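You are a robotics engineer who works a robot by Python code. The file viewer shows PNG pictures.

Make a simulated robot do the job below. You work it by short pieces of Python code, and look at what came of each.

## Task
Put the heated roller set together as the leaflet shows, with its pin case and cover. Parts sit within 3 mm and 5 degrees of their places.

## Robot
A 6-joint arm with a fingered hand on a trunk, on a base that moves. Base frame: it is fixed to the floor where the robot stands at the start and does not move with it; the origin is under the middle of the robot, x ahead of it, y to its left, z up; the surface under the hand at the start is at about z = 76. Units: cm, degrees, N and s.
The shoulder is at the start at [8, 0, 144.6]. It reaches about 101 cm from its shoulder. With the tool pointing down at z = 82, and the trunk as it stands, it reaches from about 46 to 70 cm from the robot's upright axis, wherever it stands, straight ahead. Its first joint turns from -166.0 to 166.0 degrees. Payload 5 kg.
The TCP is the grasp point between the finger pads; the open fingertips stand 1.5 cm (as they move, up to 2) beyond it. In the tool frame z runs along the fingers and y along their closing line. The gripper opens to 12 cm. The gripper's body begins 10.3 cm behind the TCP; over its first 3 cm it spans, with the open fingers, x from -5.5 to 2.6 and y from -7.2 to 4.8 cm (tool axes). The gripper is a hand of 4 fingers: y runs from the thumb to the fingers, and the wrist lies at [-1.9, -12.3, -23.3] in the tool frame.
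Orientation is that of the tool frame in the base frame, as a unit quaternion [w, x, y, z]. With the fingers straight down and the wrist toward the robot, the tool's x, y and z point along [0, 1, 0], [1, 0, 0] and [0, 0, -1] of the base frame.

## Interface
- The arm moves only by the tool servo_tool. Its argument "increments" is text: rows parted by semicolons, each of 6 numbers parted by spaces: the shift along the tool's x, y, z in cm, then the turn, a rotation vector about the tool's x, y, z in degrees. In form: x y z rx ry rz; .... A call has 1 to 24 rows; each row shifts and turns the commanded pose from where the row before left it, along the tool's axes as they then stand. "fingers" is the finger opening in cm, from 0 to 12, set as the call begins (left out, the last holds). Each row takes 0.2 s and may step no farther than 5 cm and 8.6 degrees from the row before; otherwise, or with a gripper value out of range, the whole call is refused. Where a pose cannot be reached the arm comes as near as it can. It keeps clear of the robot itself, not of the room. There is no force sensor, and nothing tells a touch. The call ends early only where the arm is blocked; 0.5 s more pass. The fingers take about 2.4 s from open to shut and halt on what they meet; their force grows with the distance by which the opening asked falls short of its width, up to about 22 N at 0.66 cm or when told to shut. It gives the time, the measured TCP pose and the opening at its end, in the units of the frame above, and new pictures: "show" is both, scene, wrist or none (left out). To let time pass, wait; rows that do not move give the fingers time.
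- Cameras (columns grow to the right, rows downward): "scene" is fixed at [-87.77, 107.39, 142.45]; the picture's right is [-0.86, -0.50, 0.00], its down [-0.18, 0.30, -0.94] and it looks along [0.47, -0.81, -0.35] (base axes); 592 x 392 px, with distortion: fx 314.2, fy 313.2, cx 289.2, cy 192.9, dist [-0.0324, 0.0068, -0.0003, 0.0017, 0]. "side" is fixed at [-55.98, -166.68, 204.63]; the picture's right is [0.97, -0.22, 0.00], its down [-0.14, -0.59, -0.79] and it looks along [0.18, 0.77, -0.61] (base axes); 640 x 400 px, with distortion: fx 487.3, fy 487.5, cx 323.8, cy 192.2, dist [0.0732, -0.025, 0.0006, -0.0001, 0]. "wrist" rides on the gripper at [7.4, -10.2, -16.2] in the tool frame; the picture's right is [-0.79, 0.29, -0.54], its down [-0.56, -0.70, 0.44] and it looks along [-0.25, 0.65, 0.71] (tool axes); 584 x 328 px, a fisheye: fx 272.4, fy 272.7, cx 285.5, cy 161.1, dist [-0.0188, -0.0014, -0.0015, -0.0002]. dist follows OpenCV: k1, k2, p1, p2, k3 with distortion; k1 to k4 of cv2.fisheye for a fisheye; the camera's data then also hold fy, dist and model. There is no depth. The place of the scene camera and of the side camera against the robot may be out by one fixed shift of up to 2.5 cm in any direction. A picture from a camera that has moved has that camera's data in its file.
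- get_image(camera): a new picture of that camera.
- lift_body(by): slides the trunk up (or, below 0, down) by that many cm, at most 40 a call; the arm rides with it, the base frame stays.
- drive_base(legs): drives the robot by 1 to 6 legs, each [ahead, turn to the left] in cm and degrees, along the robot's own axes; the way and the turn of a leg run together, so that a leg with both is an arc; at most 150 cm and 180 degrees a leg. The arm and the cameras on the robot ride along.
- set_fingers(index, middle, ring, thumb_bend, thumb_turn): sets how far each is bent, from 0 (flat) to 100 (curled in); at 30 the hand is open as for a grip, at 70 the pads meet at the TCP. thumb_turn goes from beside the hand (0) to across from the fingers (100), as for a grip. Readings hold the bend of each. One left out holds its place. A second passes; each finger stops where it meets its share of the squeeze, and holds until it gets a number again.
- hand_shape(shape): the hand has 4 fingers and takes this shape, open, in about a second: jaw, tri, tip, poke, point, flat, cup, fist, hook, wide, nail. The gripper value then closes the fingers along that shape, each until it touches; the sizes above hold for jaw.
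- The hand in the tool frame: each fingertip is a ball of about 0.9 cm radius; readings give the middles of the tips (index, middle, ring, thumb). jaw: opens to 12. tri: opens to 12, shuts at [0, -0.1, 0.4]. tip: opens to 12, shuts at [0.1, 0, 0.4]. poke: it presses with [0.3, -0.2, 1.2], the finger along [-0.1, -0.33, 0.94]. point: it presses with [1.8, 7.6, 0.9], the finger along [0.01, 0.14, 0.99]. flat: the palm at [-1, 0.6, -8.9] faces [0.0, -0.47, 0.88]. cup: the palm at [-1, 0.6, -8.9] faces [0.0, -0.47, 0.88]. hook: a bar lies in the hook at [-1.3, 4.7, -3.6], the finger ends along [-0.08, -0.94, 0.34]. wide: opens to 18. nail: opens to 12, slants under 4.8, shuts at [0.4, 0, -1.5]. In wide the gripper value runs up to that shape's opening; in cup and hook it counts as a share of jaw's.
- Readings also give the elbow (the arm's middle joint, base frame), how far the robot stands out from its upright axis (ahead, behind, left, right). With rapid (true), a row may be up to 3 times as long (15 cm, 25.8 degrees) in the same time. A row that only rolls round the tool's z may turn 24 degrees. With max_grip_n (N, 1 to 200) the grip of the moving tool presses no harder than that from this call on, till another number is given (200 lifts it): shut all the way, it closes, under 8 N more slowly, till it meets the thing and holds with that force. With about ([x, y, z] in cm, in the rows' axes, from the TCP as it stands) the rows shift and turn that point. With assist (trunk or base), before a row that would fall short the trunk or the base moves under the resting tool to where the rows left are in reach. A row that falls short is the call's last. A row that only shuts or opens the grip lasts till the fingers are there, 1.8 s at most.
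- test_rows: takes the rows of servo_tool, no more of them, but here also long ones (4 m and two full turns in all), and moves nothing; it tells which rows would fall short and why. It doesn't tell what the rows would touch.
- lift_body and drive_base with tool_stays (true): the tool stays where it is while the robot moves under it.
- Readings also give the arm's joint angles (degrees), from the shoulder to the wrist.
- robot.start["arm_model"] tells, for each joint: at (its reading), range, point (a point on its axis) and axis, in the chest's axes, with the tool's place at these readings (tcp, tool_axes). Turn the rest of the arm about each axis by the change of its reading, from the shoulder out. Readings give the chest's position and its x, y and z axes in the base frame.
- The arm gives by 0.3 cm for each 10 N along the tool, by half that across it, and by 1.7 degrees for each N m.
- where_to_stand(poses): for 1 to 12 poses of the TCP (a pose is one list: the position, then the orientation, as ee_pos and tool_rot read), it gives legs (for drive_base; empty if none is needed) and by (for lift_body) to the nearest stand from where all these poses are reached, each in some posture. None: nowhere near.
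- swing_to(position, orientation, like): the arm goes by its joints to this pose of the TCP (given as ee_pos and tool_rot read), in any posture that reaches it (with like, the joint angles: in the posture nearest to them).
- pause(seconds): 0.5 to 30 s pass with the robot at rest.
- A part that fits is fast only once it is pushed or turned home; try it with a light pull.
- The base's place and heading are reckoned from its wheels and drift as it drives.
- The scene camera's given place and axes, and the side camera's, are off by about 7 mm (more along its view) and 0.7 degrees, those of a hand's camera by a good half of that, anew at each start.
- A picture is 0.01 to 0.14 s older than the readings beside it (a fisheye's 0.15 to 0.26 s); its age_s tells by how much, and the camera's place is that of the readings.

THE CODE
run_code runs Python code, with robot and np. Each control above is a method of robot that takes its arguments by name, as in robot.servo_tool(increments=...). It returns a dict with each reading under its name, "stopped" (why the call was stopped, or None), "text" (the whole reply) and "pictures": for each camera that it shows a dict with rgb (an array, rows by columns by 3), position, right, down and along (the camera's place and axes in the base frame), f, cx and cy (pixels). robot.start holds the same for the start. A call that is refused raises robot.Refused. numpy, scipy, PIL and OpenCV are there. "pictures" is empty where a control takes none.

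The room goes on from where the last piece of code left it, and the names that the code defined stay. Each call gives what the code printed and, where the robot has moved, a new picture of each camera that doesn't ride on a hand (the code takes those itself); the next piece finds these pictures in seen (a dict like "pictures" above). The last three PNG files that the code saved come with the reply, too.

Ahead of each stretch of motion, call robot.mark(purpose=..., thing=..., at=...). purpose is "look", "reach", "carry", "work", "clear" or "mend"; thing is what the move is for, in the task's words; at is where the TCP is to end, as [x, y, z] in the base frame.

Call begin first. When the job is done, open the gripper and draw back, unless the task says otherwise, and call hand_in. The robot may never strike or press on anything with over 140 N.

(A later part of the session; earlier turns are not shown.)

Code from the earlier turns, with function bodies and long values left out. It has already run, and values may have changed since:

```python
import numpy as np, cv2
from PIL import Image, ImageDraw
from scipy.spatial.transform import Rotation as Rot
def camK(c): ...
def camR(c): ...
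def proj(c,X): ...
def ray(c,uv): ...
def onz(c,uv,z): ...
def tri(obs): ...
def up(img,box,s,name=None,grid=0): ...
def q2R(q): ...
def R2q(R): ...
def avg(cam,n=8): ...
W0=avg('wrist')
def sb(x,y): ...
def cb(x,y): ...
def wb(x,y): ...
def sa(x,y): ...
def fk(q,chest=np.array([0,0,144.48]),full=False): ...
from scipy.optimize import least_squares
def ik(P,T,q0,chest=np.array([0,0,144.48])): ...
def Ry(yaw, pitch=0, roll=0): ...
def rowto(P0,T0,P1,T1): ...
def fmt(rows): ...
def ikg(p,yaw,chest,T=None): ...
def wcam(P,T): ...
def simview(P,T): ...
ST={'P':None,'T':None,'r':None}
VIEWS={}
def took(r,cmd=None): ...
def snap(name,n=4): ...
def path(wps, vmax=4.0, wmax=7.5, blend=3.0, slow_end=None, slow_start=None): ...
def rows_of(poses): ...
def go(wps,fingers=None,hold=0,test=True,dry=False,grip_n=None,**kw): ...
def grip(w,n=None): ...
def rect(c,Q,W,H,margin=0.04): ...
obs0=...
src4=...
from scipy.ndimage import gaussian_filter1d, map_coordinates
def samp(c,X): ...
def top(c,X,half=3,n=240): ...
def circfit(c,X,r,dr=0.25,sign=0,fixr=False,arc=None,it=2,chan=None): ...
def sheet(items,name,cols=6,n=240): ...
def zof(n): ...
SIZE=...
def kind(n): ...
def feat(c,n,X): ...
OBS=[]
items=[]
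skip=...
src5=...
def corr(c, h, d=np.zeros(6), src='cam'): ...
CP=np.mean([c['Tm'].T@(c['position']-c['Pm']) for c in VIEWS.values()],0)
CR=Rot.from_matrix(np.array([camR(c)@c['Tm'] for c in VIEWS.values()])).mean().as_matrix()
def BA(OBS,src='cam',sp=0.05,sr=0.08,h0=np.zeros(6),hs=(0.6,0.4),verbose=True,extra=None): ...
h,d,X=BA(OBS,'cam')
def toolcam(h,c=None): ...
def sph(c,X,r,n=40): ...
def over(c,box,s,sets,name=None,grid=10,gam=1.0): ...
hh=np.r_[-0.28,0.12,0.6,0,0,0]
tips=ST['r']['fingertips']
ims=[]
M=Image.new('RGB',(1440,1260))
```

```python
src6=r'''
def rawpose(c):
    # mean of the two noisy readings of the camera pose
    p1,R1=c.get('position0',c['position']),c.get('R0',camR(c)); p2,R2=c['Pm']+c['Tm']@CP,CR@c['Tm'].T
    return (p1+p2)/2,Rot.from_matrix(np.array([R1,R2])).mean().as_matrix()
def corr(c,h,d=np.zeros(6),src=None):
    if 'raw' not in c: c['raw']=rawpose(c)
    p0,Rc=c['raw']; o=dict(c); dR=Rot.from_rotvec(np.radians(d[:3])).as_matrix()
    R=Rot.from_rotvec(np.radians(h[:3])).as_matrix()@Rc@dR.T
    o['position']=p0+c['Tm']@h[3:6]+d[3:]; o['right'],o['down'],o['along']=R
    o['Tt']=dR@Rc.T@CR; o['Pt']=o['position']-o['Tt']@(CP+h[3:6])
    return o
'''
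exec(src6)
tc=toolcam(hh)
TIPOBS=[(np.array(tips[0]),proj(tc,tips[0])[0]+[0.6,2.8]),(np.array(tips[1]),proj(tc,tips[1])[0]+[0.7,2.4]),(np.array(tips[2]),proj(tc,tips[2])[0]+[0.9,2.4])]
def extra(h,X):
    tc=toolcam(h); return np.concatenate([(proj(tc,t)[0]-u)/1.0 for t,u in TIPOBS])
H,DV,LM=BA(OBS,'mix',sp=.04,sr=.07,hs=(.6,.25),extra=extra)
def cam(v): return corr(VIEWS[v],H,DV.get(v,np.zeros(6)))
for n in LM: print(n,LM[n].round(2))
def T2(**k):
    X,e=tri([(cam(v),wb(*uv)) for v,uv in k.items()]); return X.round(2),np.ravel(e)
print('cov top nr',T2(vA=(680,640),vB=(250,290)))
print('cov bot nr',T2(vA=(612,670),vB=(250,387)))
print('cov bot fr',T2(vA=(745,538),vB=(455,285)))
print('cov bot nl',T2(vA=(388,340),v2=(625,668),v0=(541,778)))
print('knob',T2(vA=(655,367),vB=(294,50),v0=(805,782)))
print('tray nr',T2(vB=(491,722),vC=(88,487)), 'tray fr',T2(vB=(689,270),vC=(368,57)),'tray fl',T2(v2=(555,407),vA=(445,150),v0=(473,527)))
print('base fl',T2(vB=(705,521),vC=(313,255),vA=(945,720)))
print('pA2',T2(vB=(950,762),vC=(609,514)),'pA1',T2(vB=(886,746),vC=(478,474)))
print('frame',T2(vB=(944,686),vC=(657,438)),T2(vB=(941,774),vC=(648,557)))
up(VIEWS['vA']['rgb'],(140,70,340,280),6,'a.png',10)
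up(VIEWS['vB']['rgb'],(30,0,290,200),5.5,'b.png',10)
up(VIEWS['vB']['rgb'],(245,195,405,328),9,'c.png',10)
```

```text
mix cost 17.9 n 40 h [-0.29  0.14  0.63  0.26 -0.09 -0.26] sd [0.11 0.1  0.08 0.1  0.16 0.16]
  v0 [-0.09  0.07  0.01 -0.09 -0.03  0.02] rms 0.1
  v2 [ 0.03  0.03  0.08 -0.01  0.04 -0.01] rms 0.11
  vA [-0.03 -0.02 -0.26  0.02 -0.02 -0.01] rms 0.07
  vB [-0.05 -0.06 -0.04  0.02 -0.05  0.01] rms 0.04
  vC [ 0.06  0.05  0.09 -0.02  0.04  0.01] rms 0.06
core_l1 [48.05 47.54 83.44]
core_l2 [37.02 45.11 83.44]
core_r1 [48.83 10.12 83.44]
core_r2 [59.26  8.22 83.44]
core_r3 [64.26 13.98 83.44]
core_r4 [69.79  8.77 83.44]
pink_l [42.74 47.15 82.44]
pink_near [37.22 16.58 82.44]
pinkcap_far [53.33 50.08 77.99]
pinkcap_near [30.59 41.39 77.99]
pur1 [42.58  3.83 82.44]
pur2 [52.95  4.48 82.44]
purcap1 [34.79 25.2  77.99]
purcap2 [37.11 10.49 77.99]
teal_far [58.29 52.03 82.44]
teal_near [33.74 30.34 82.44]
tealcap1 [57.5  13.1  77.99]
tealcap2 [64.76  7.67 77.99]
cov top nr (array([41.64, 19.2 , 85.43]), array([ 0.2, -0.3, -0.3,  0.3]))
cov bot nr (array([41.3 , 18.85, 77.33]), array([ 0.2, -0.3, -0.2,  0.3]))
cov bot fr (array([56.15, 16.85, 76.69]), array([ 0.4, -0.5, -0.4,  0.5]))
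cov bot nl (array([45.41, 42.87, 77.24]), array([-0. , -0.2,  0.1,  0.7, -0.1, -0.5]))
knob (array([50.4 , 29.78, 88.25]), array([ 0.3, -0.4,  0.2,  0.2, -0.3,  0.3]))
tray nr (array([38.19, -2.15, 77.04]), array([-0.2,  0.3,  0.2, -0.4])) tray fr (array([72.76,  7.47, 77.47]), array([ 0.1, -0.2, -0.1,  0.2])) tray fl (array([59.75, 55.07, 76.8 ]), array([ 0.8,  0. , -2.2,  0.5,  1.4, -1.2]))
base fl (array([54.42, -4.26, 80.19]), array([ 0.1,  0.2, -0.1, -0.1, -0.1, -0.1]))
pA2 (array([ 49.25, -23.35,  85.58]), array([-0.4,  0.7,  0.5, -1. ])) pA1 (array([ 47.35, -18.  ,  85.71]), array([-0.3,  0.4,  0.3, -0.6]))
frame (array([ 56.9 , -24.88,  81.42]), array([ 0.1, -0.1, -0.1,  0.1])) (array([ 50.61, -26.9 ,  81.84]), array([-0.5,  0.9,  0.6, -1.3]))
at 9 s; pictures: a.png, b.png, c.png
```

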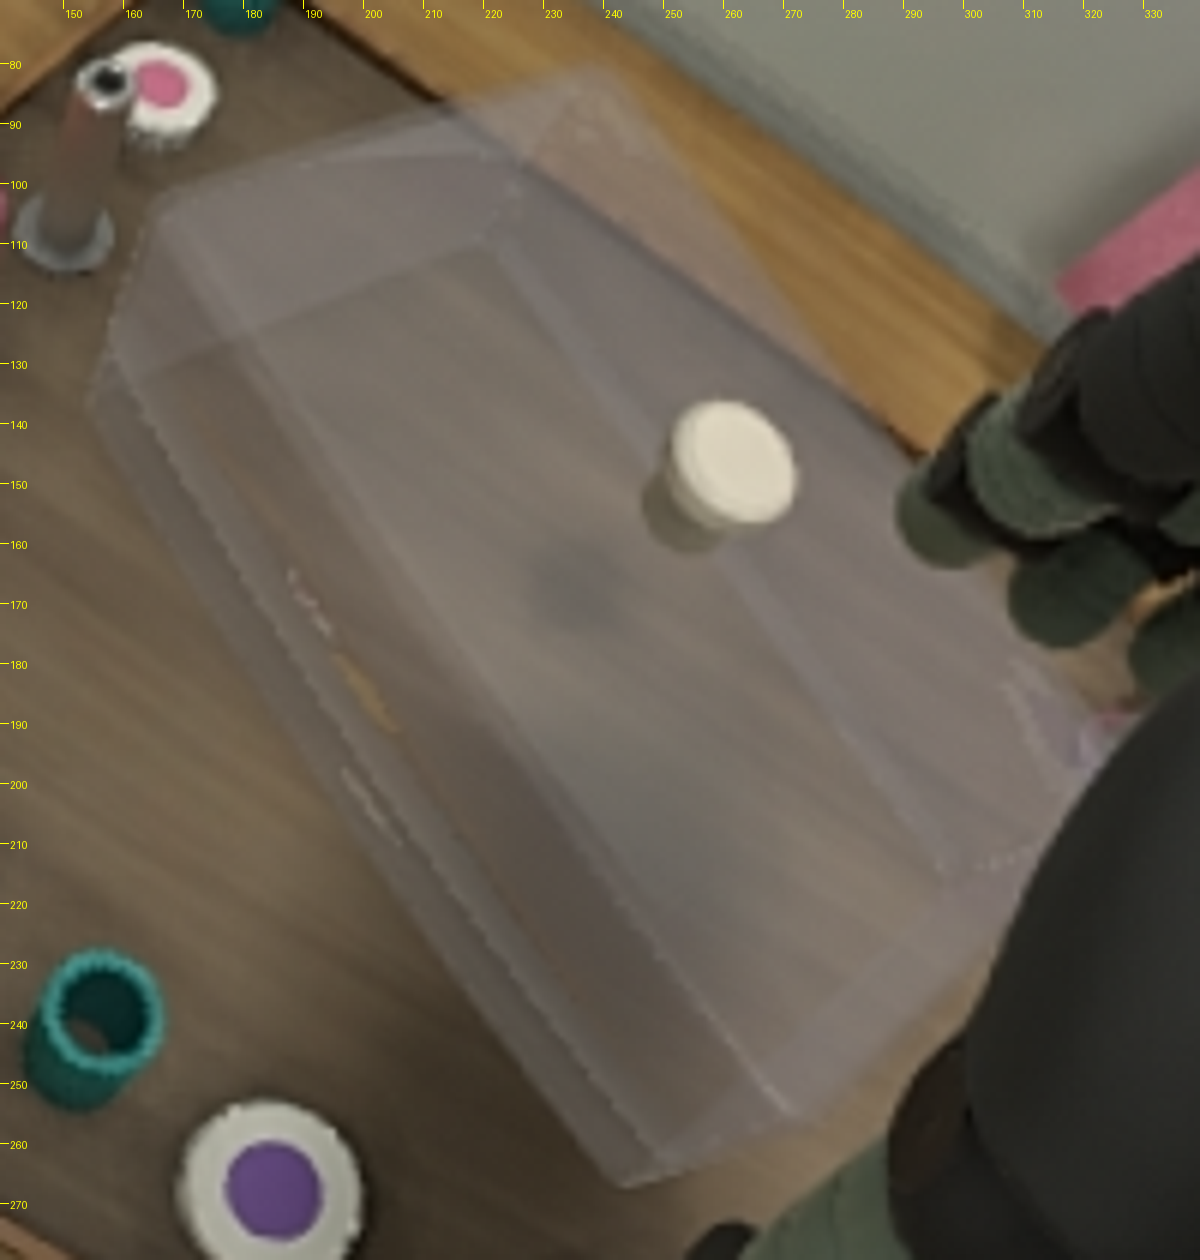

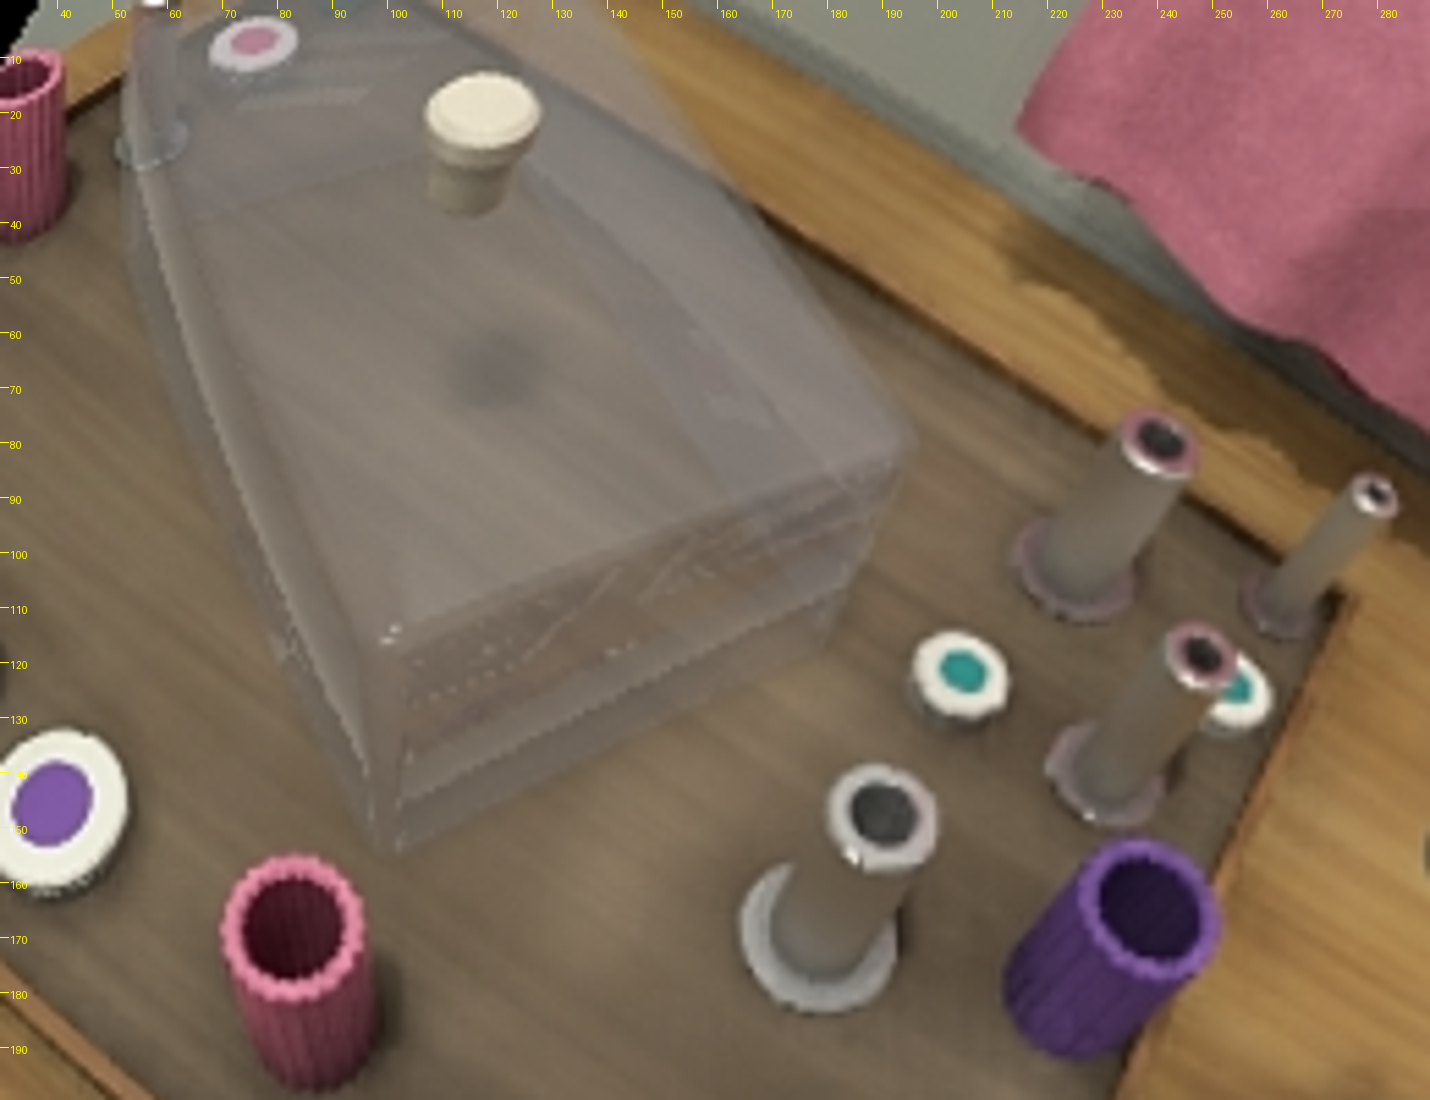

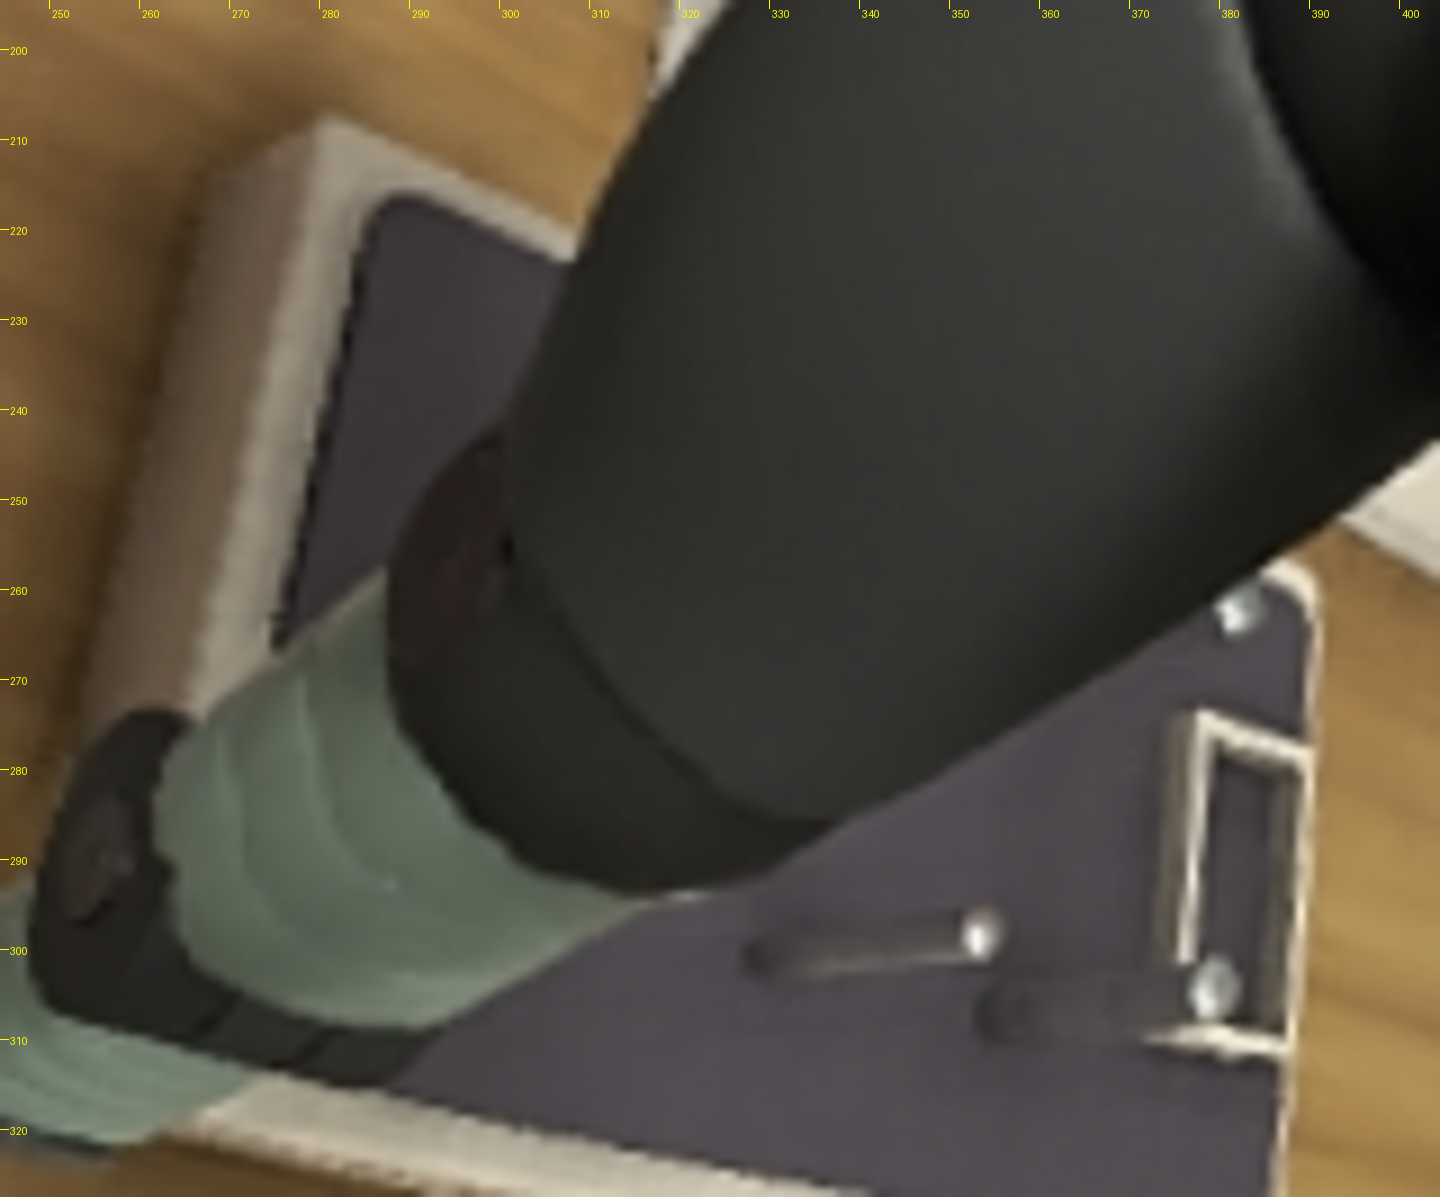

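```python
cC=cam('vC')
def cc(x,y): return (70+x/6-.5,90+y/6-.5)
for n,uv,z in [('w_fl',(327,70),80.2),('w_fr',(1333,435),80.2),('w_nl',(60,755),80.2),
  ('B0',(508,152),85.6),('B1',(803,258),85.6),('B2',(1076,357),85.6),('A0',(386,486),85.6),('A1',(729,596),85.6),('A2',(1044,690),85.6),
  ('B0f',(472,287),80.6),('B1f',(735,380),80.6),('B2f',(985,458),80.6),('A0f',(372,598),80.6),('A1f',(668,690),80.6),('A2f',(943,760),80.6),
  ('fr',(1155,511),81.5),('fr',(1303,553),81.5),('fr',(1298,832),81.5),('fr',(1140,800),81.5)]:
    print(n,onz(cC,cc(*uv),z).round(2))
M=Image.new('RGB',(1500,750))
M.paste(Image.fromarray(top(cC,[51.5,-18,80.6],15,750)),(0,0)); M.paste(Image.fromarray(top(cam('vB'),[51.5,-18,80.6],15,750)),(750,0)); M.save('a.png')
```

```text
w_fl [54.38 -4.18 80.2 ]
w_fr [ 63.06 -28.49  80.2 ]
w_nl [39.61 -9.42 80.2 ]
B0 [ 51.84 -10.3   85.6 ]
B1 [ 53.78 -15.74  85.6 ]
B2 [ 55.65 -21.02  85.6 ]
A0 [ 45.43 -12.52  85.6 ]
A1 [ 47.37 -18.02  85.6 ]
A2 [ 49.19 -23.36  85.6 ]
B0f [ 52.09 -10.22  80.6 ]
B1f [ 54.01 -15.76  80.6 ]
B2f [ 56.06 -21.12  80.6 ]
A0f [ 45.53 -12.54  80.6 ]
A1f [ 47.48 -18.08  80.6 ]
A2f [ 49.45 -23.37  80.6 ]
fr [ 56.84 -24.83  81.5 ]
fr [ 58.27 -28.41  81.5 ]
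fr [ 51.93 -30.66  81.5 ]
fr [ 50.59 -27.13  81.5 ]
at 9 s; pictures: a.png
```

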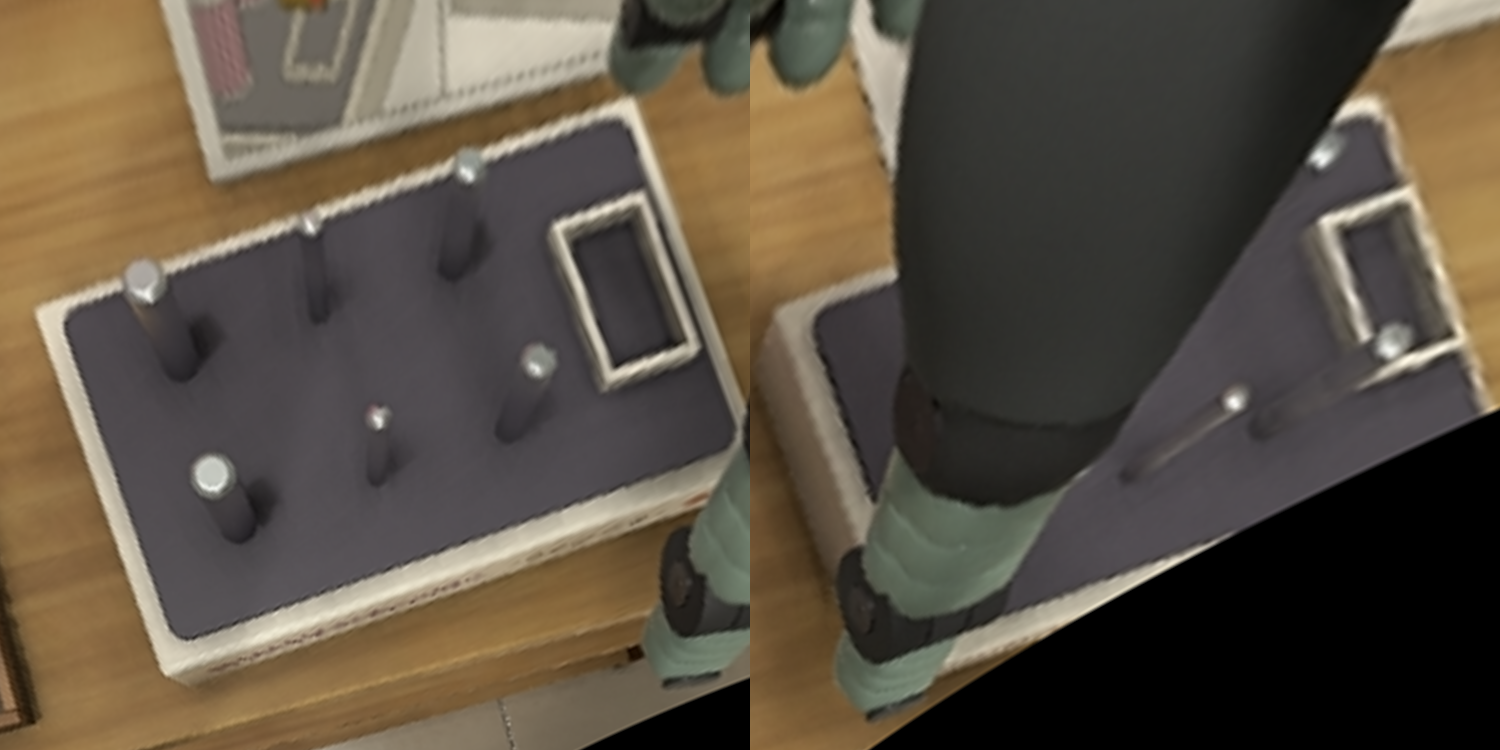

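```python
robot.mark(purpose='reach',thing='thick core',at=[48.8,10.1,82.5])
r=robot.hand_shape(shape='tri'); took(r,(ST['P'],ST['T'])); print(r['fingertips'],r['bend'])
go([((48.8,2,93.5),Ry(16)),((48.8,10.1,88.5),Ry(20))],fingers=5.0,hold=1,blend=5)
print(ST['r']['fingertips'],ST['r']['bend'])
c=snap('g1a'); up(c['rgb'],(0,0,584,328),2.5,'a.png')
```

```text
t=10.2 pos [ 45.94 -25.15  92.78] err [-0.06 -0.15 -0.22] [-0.   -0.16 -0.16] grip 11.87 stopped None
[[1.12, 6.8, 0.37], [-1.13, 6.91, 0.54], [-3.28, -0.95, -6.31], [-0.01, -6.99, 0.15]] [31.0, 30.0, 94.0, 30.0, 97.0]
t=13.2 pos [48.85 10.09 88.11] err [ 0.05 -0.01 -0.39] [-0.09  0.07 -0.05] grip 4.97 stopped None
[[1.1, 3.35, 0.53], [-1.03, 3.39, 0.46], [-3.35, -0.79, -6.5], [-0.04, -3.53, 0.34]] [53.0, 53.0, 95.0, 54.0, 100.0]
at 13 s; pictures: scene, side, a.png
```

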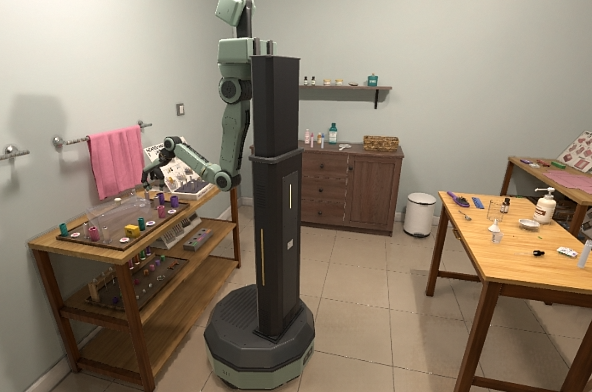

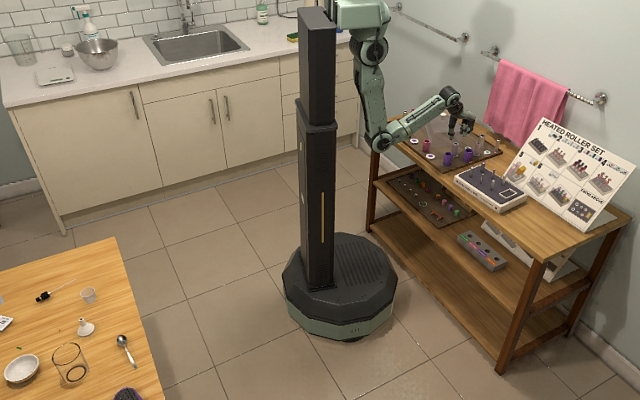

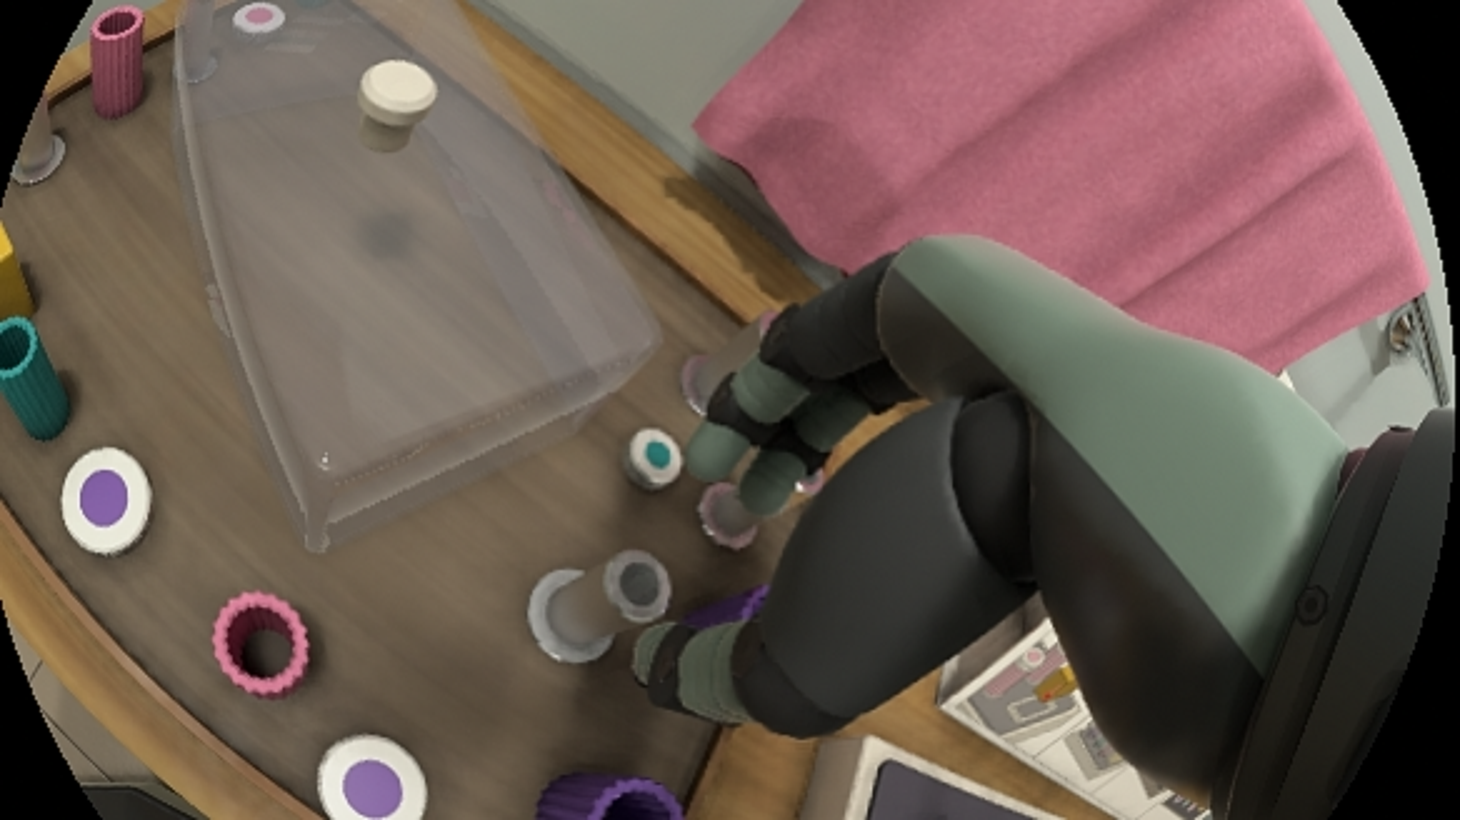

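```python
src7=r'''
HANDP=np.array([wb(*p) for p in [(680,455),(720,380),(790,295),(920,228),(1010,248),(1130,313),(1250,348),(1350,440),(1460,398),(1460,820),(1190,820),(1090,720),(1035,600),(840,735),(740,735),(640,705),(625,650),(660,615),(750,610),(765,530),(720,510)]],np.float32)
def visible(c,X,r,poly=None):
    t=np.linspace(0,2*np.pi,12,endpoint=False); U=proj(c,np.array(X)+r*np.c_[np.cos(t),np.sin(t),0*t])
    if (U[:,0]<2).any() or (U[:,0]>581).any() or (U[:,1]<2).any() or (U[:,1]>325).any(): return False
    if (np.hypot(U[:,0]-285.5,U[:,1]-161.1)>290).any(): return False
    return all(cv2.pointPolygonTest(HANDP if poly is None else poly,(float(u[0]),float(u[1])),False)<0 for u in U)
GONE=set()
RN={'cap':[.72,.95,1.13],'roller':[.89,1.13,1.37],'core':[.42,.6,.8]}
def addview(v,force=(),omit=(),show='b.png',maxd=45):
    c=cam(v); items=[]; OBS[:]=[o for o in OBS if o[0]!=v]
    for n,X in LM.items():
        if n in GONE or n in omit or kind(n) not in RN: continue
        r0=RN[kind(n)][SIZE[n]]
        if n not in force and (not visible(c,X,r0+.2) or np.linalg.norm(X-c['position'])>maxd): continue
        Y,r,e=feat(c,n,X); Y,r,e=feat(c,n,Y); ok=abs(r-r0)<.07 and e<.03 and np.linalg.norm(Y-X)<.6
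        items.append(('%s %.2f %.3f %s'%(n,r,e,'' if ok else 'BAD'),c,Y,2.2,[r]))
        if ok: OBS.append((v,n,proj(c,Y)[0],0.15 if kind(n)!='core' else 0.25))
    if items and show: sheet(items,show,8,170)
def intool(c,X): return c['Tt'].T@(np.array(X)-c['Pt'])
'''
exec(src7)
addview('g1a',force=['core_r1','tealcap1'])
H,DV,LM=BA(OBS,'mix',sp=.04,sr=.07,hs=(.6,.25),extra=extra)
c=cam('g1a'); print(LM['core_r1'],intool(c,LM['core_r1']),c['Pt'],c['Pc'])
tips=ST['r']['fingertips']; tc=toolcam(H,VIEWS['g1a'])
over(tc,(200,150,340,290),8,[(sph(tc,t,.9),'red') for t in tips],'a.png',gam=.7)
# flange
for z in [76.6,76.9,77.2]:
    print(z,circfit(c,np.r_[LM['core_r1'][:2],z],1.9,.35,sign=-1,arc=(60,300)))
```

```text
mix cost 25.6 n 45 h [-0.23  0.15  0.68  0.28 -0.13 -0.32] sd [0.1  0.09 0.08 0.09 0.15 0.16]
  g1a [-0.16 -0.05 -0.01  0.06 -0.03 -0.07] rms 0.05
  v0 [-0.11  0.09 -0.01 -0.11 -0.03  0.01] rms 0.1
  v2 [ 0.02  0.04  0.06 -0.02  0.03 -0.01] rms 0.11
  vA [ 0.   -0.02 -0.26  0.   -0.01  0.02] rms 0.08
  vB [ 0.   -0.04 -0.03  0.01 -0.04  0.03] rms 0.07
  vC [ 0.12  0.05  0.13 -0.03  0.07  0.02] rms 0.06
[48.6893017  10.12249405 83.54662763] [ 0.19589663 -0.14546756  4.51706512] [48.89688972 10.00845568 88.06407337] [48.8 10.1 88.5]
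76.6 (array([48.96855038, 10.01455569, 76.6       ]), np.float64(2.156921839879751), np.float64(0.014403470733496349))
76.9 (array([48.83619638, 10.05437781, 76.9       ]), np.float64(2.1333850275993953), np.float64(0.015177930828136343))
77.2 (array([48.7037416 , 10.09407426, 77.2       ]), np.float64(2.11018648176066), np.float64(0.015028748243680971))
at 13 s; pictures: b.png, a.png
```

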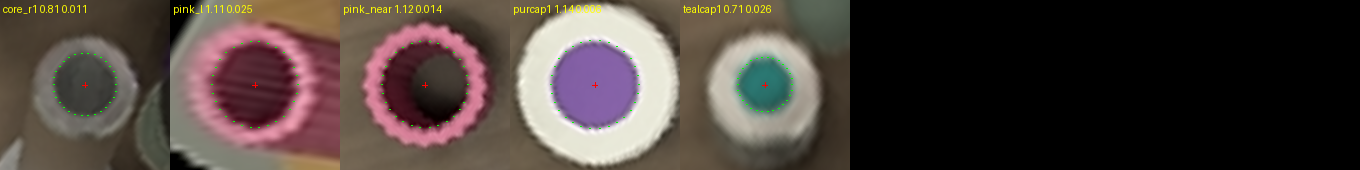

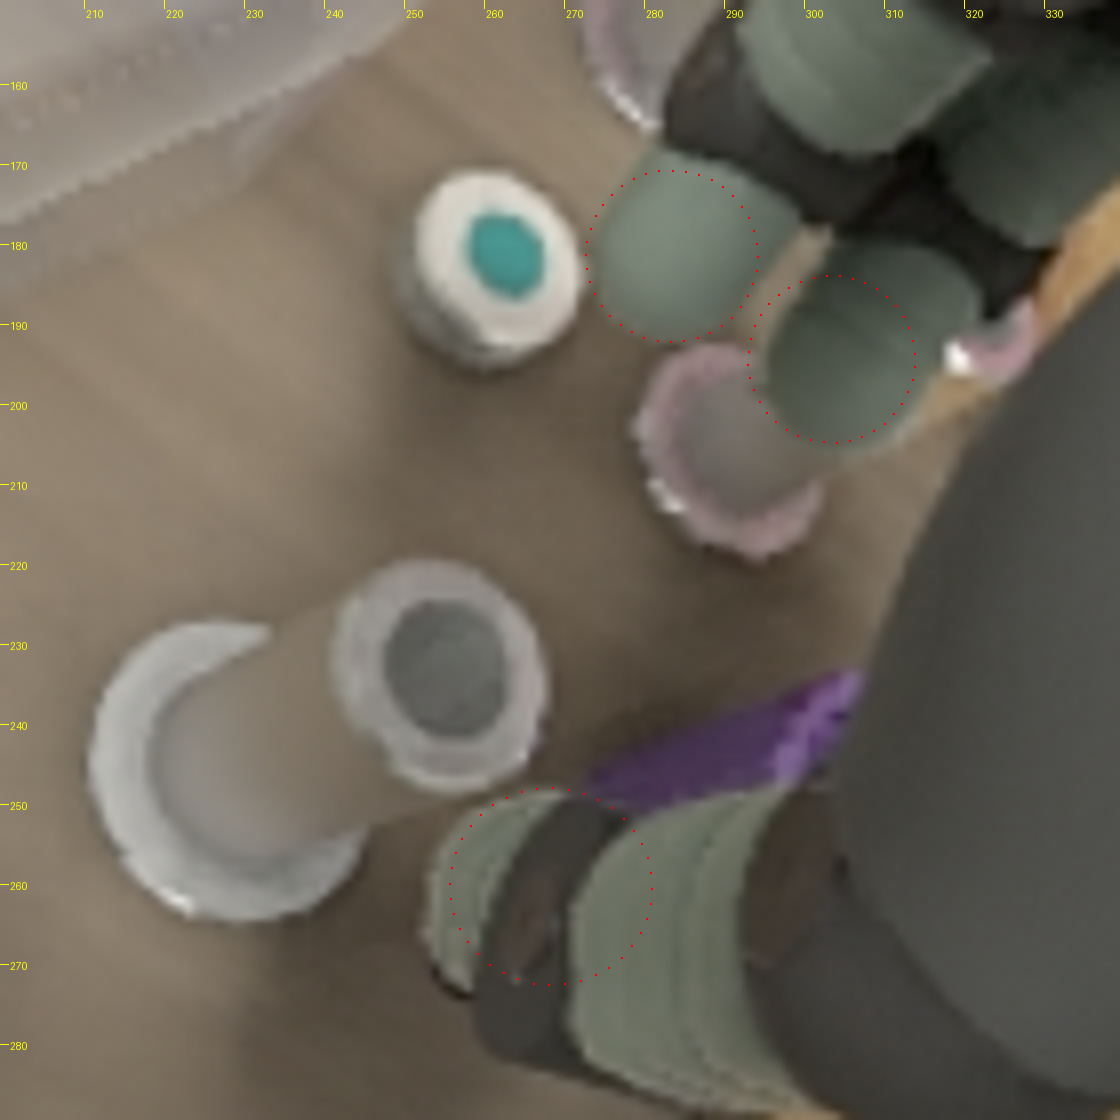

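```python
def rel(dtool): return ST['P']+ST['T']@np.array(dtool,float)
go([(rel([0.196,-0.245,5.37]),ST['T'])],fingers=4.2,hold=1,vmax=2.0)
c=snap('g1b'); addview('g1b',force=['core_r1'])
H,DV,LM=BA(OBS,'mix',sp=.04,sr=.07,hs=(.6,.25),extra=extra,verbose=False)
c=cam('g1b'); print(LM['core_r1'],intool(c,LM['core_r1']),c['Pt'],c['Pc'])
tips=ST['r']['fingertips']; print(tips); tc=toolcam(H,VIEWS['g1b'])
over(tc,(200,150,340,290),8,[(sph(tc,t,.9),'red') for t in tips],'a.png',gam=.7)
```

```text
t=14.4 pos [48.69 10.25 82.86] err [ 0.19  0.05 -0.27] [-0.03  0.16 -0.05] grip 4.27 stopped None
mix cost 27.6 n 48 h [-0.22  0.15  0.7   0.27 -0.12 -0.31] sd [0.09 0.09 0.07 0.09 0.14 0.15]
[48.69485469 10.10719844 83.50028961] [-0.19730221 -0.04523188 -0.55950672] [48.66855166 10.30682062 82.94039588] [48.50273936 10.20038482 83.13      ]
[[1.09, 2.9, 0.45], [-1.12, 3.11, 0.56], [-3.35, -0.79, -6.5], [-0.04, -3.11, 0.32]]
at 14 s; pictures: scene, side, b.png, a.png
```

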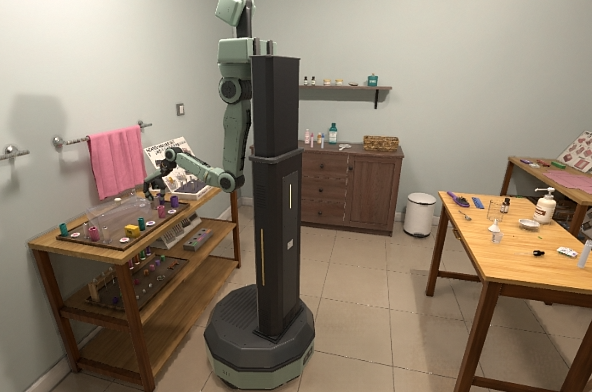

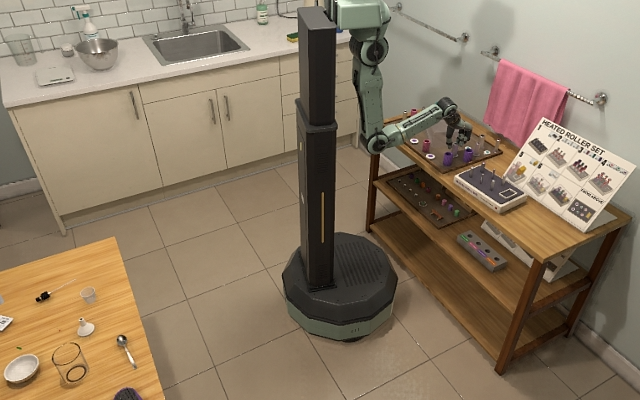

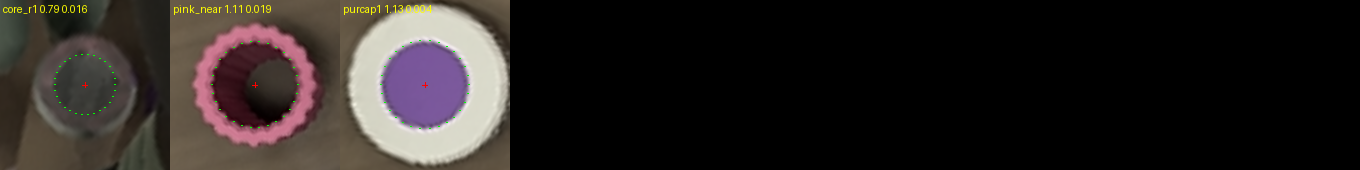

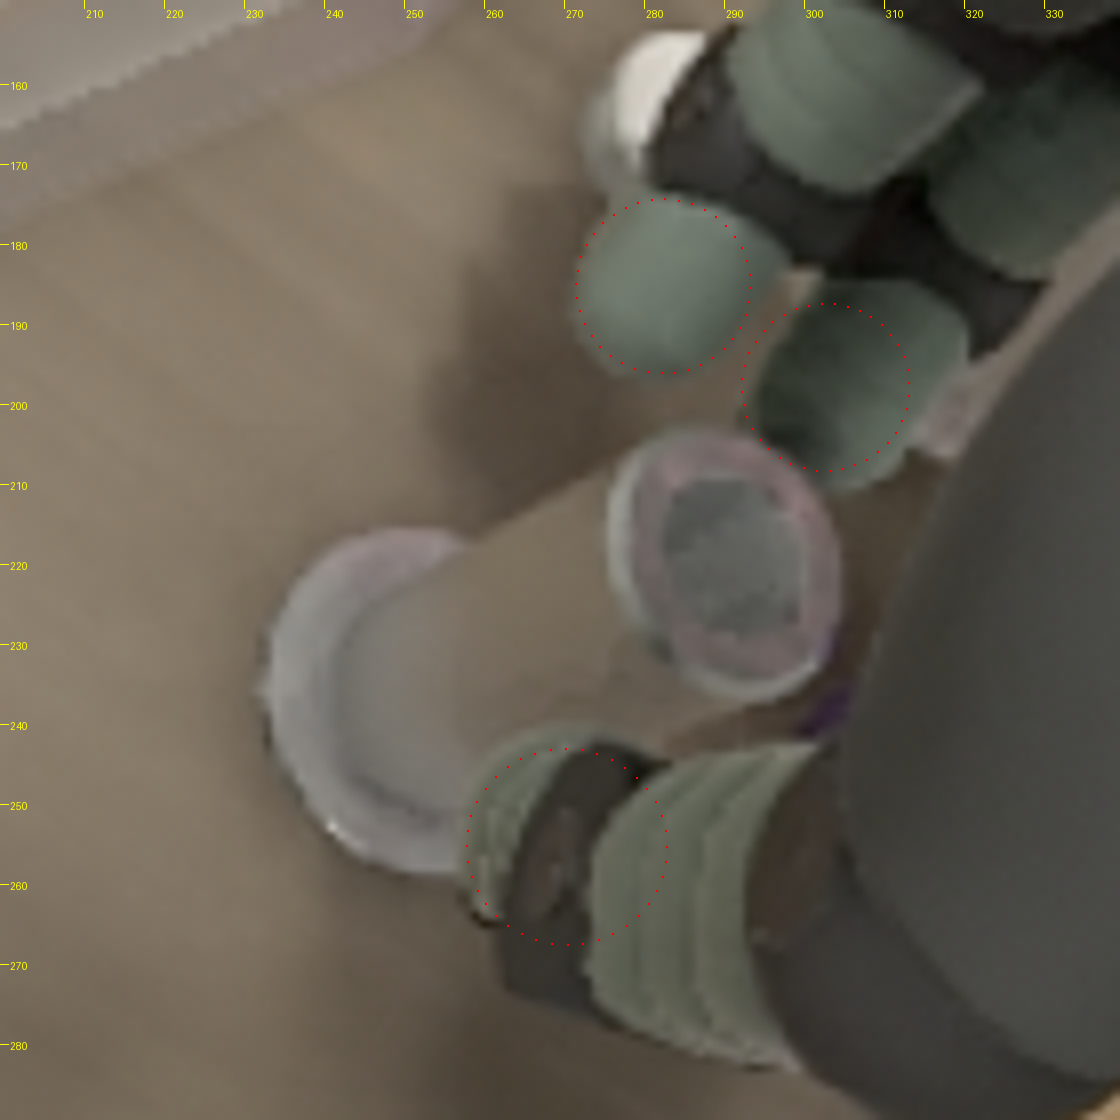

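```python
r=robot.get_image(camera='wrist'); print({k:v for k,v in r.items() if k!='pictures'})
c2=snap('tmp',6); del VIEWS['tmp']
a=VIEWS['g1b']
print(c2['position']-a['position'], np.abs(c2['rgb']-a['rgb']).mean())
c=cam('g1b'); d=dict(c); d['rgb']=c2['rgb']
for n in ['pink_near','purcap1','core_r1']: print(n,feat(c,n,LM[n])[0].round(3),feat(d,n,LM[n])[0].round(3))
for v in VIEWS:
    c=cam(v); q=c['read']['joint angles']; chp=np.array(c['read']['chest position']); P_,T_=fk(q,chp)
    print(v,'cmd',(c['Pt']-c['Pc']).round(2),'meas',(c['Pt']-c['Pm']).round(2),'fk',(c['Pt']-P_).round(2),'rot',np.degrees(Rot.from_matrix(c['Tt']@c['Tc'].T).as_rotvec()).round(2),chp,c['read']['trunk travel left (down, up)'])
```

```text
{'stopped': None, 'text': 'taken', 'taken': ''}
[0. 0. 0.] 1.970262
pink_near [37.141 16.57  82.516] [37.141 16.571 82.516]
purcap1 [34.68  25.224 78.063] [34.68  25.224 78.063]
core_r1 [48.674 10.109 83.5  ] [48.677 10.108 83.5  ]
v0 cmd [-0.11 -0.06 -0.  ] meas [-0.11 -0.06 -0.  ] fk [-0.17  0.08  0.07] rot [-0.15  0.14  0.05] [ -0.    -0.   144.48] [-72.5, 11.5]
v1 cmd [-0.02 -0.02 -0.04] meas [-0.02 -0.02 -0.04] fk [-0.1  -0.06 -0.05] rot [-0.01 -0.04  0.01] [ -7.78  -0.01 144.47] [-72.5, 11.5]
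v2 cmd [ 0.06  0.   -0.05] meas [ 0.06  0.   -0.05] fk [-0.05  0.16  0.16] rot [0.09 0.05 0.07] [ -8.14  -0.09 137.58] [-65.5, 18.5]
vA cmd [ 0.04 -0.01 -0.27] meas [-0.07 -0.09  0.05] fk [0.03 0.07 0.04] rot [ 0.34 -0.18  0.07] [ -8.12  -0.08 137.57] [-65.5, 18.5]
vB cmd [ 0.06 -0.03 -0.27] meas [-0.05  0.01  0.02] fk [0.05 0.06 0.07] rot [ 0.07 -0.1   0.06] [ -8.13  -0.08 137.57] [-65.5, 18.5]
vC cmd [-0.07 -0.03 -0.2 ] meas [-0.01  0.11  0.03] fk [-0.03  0.24  0.07] rot [ 0.3  -0.1   0.13] [ -8.11  -0.12 137.57] [-65.5, 18.5]
g1a cmd [ 0.1  -0.1  -0.46] meas [ 0.05 -0.09 -0.07] fk [ 0.02  0.08 -0.01] rot [-0.24  0.06 -0.08] [ -8.12  -0.09 137.57] [-65.5, 18.5]
g1b cmd [ 0.17  0.11 -0.19] meas [-0.02  0.06  0.08] fk [-0.    0.12  0.06] rot [-0.13  0.14 -0.01] [ -8.1   -0.08 137.57] [-65.5, 18.5]
at 14 s; pictures: none, as the robot has not moved
```

```python
go([(rel([-0.2,-0.14,0.35]),ST['T'])],vmax=1.0)
c=snap('g1c'); addview('g1c',force=['core_r1'],show=None)
H,DV,LM=BA(OBS,'mix',sp=.04,sr=.07,hs=(.6,.25),extra=extra,verbose=False)
c=cam('g1c'); e=intool(c,LM['core_r1']); print(LM['core_r1'],e,c['Pt']-c['Pc'])
if np.hypot(e[0],e[1]-.1)<.2:
    grip(0,8); snap('g1d'); tips=ST['r']['fingertips']; tc=toolcam(H,VIEWS['g1d'])
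    over(tc,(200,150,340,290),8,[(sph(tc,t,.9),'red') for t in tips],'a.png',gam=.7)
```

```text
t=14.9 pos [48.51 10.03 82.56] err [ 0.07  0.07 -0.22] [-0.09  0.07 -0.05] grip 4.27 stopped None
mix cost 34.9 n 51 h [-0.17  0.19  0.71  0.24 -0.03 -0.27] sd [0.09 0.09 0.07 0.09 0.13 0.14]
[48.73743607 10.06363934 83.40528667] [-0.1371746   0.08004891 -0.74301128] [ 0.17584058  0.20000321 -0.117827  ]
t=16.6 pos [48.52 10.03 82.56] err [ 0.08  0.07 -0.22] [-0.09  0.07 -0.05] grip 1.66 stopped None
  tips [[1.18, 1.49, 0.52], [-1.16, 1.53, 0.51], [-3.29, -0.81, -6.77], [-0.03, -2.2, 0.37]] [65.0, 66.0, 96.0, 63.0, 100.0]
at 17 s; pictures: scene, side, a.png
```

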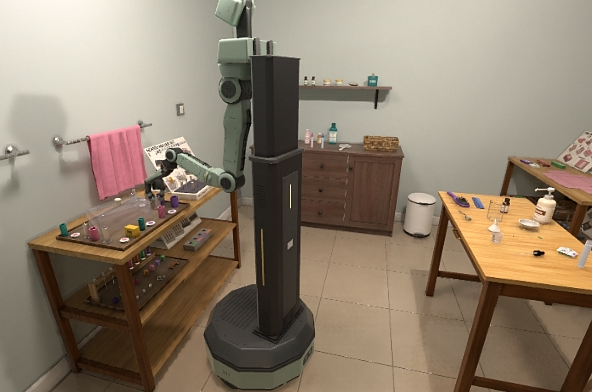

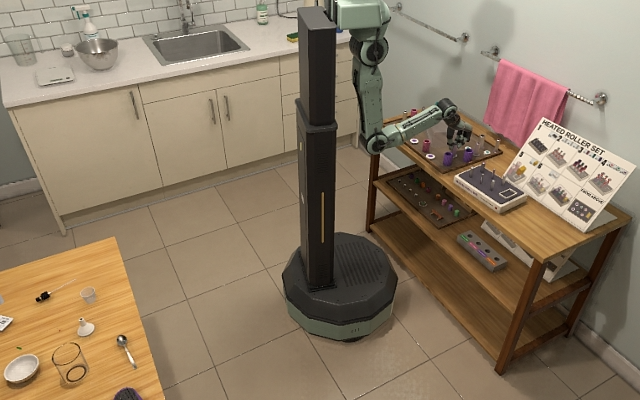

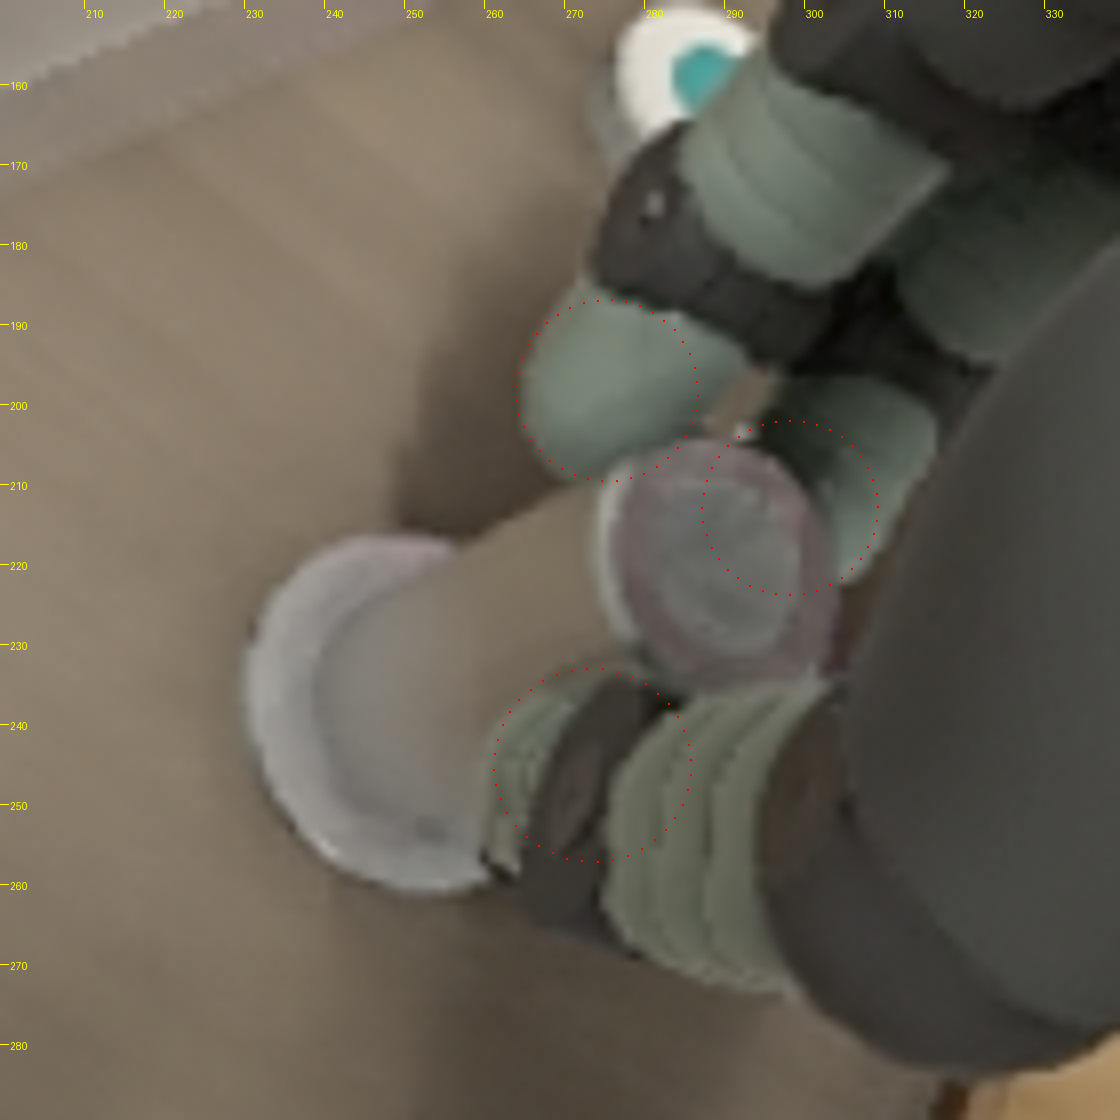

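```python
for v in ['g1b','g1c','g1d']:
    tc=toolcam(H,VIEWS[v]); z0={'g1b':-.56,'g1c':-.74,'g1d':-.74}[v]
    print(v,circfit(tc,[0,0,z0],.8,.3,it=3),circfit(tc,[0,0,z0+6.3],2.1,.4,sign=-1,arc=(-50,70),it=3,fixr=True))
tc=toolcam(H,VIEWS['g1d'])
sheet([(v+str(z),toolcam(H,VIEWS[v]),np.array([0,0,z]),3,[r]) for v in ['g1c','g1d'] for z,r in [(-.74,.8),(5.56,2.1)]],'a.png',4,330)
POST=dict(pB0=(52.0,-10.25),pB1=(53.92,-15.72),pB2=(55.85,-21.12),pA0=(45.55,-12.53),pA1=(47.47,-18.0),pA2=(49.38,-23.4))
handpoly=HANDP; parts={n:X for n,X in LM.items()}; parts.update({n:np.r_[p,85.4] for n,p in POST.items()})
baseq=np.array([(39.61,-9.42,80.2),(48.3,-33.7,80.2),(63.06,-28.49,80.2),(54.38,-4.18,80.2)])
M=Image.new('RGB',(584*2,328*3))
for i,(n,p) in enumerate(POST.items()): M.paste(simview(np.r_[p,91.8],Ry(20)),(584*(i%2),328*(i//2)))
M.save('b.png')
```

```text
g1b (array([-0.19835427, -0.30181275, -0.56      ]), np.float64(0.99963329459563), np.float64(0.03842080209718296)) (array([-0.2427863 ,  0.04267904,  5.74      ]), 2.1, np.float64(0.010632407323139184))
g1c (array([-0.12331085, -0.19604738, -0.74      ]), np.float64(1.016897187694091), np.float64(0.03819204228645057)) (array([-0.15963652,  0.09950915,  5.56      ]), 2.1, np.float64(0.011657420630587063))
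g1d (array([ 0.19694166, -0.20629386, -0.74      ]), np.float64(1.08580869335178), np.float64(0.030637538310668955)) (array([-0.03666372, -0.25881284,  5.56      ]), 2.1, np.float64(0.009126830408835336))
at 17 s; pictures: a.png, b.png
```

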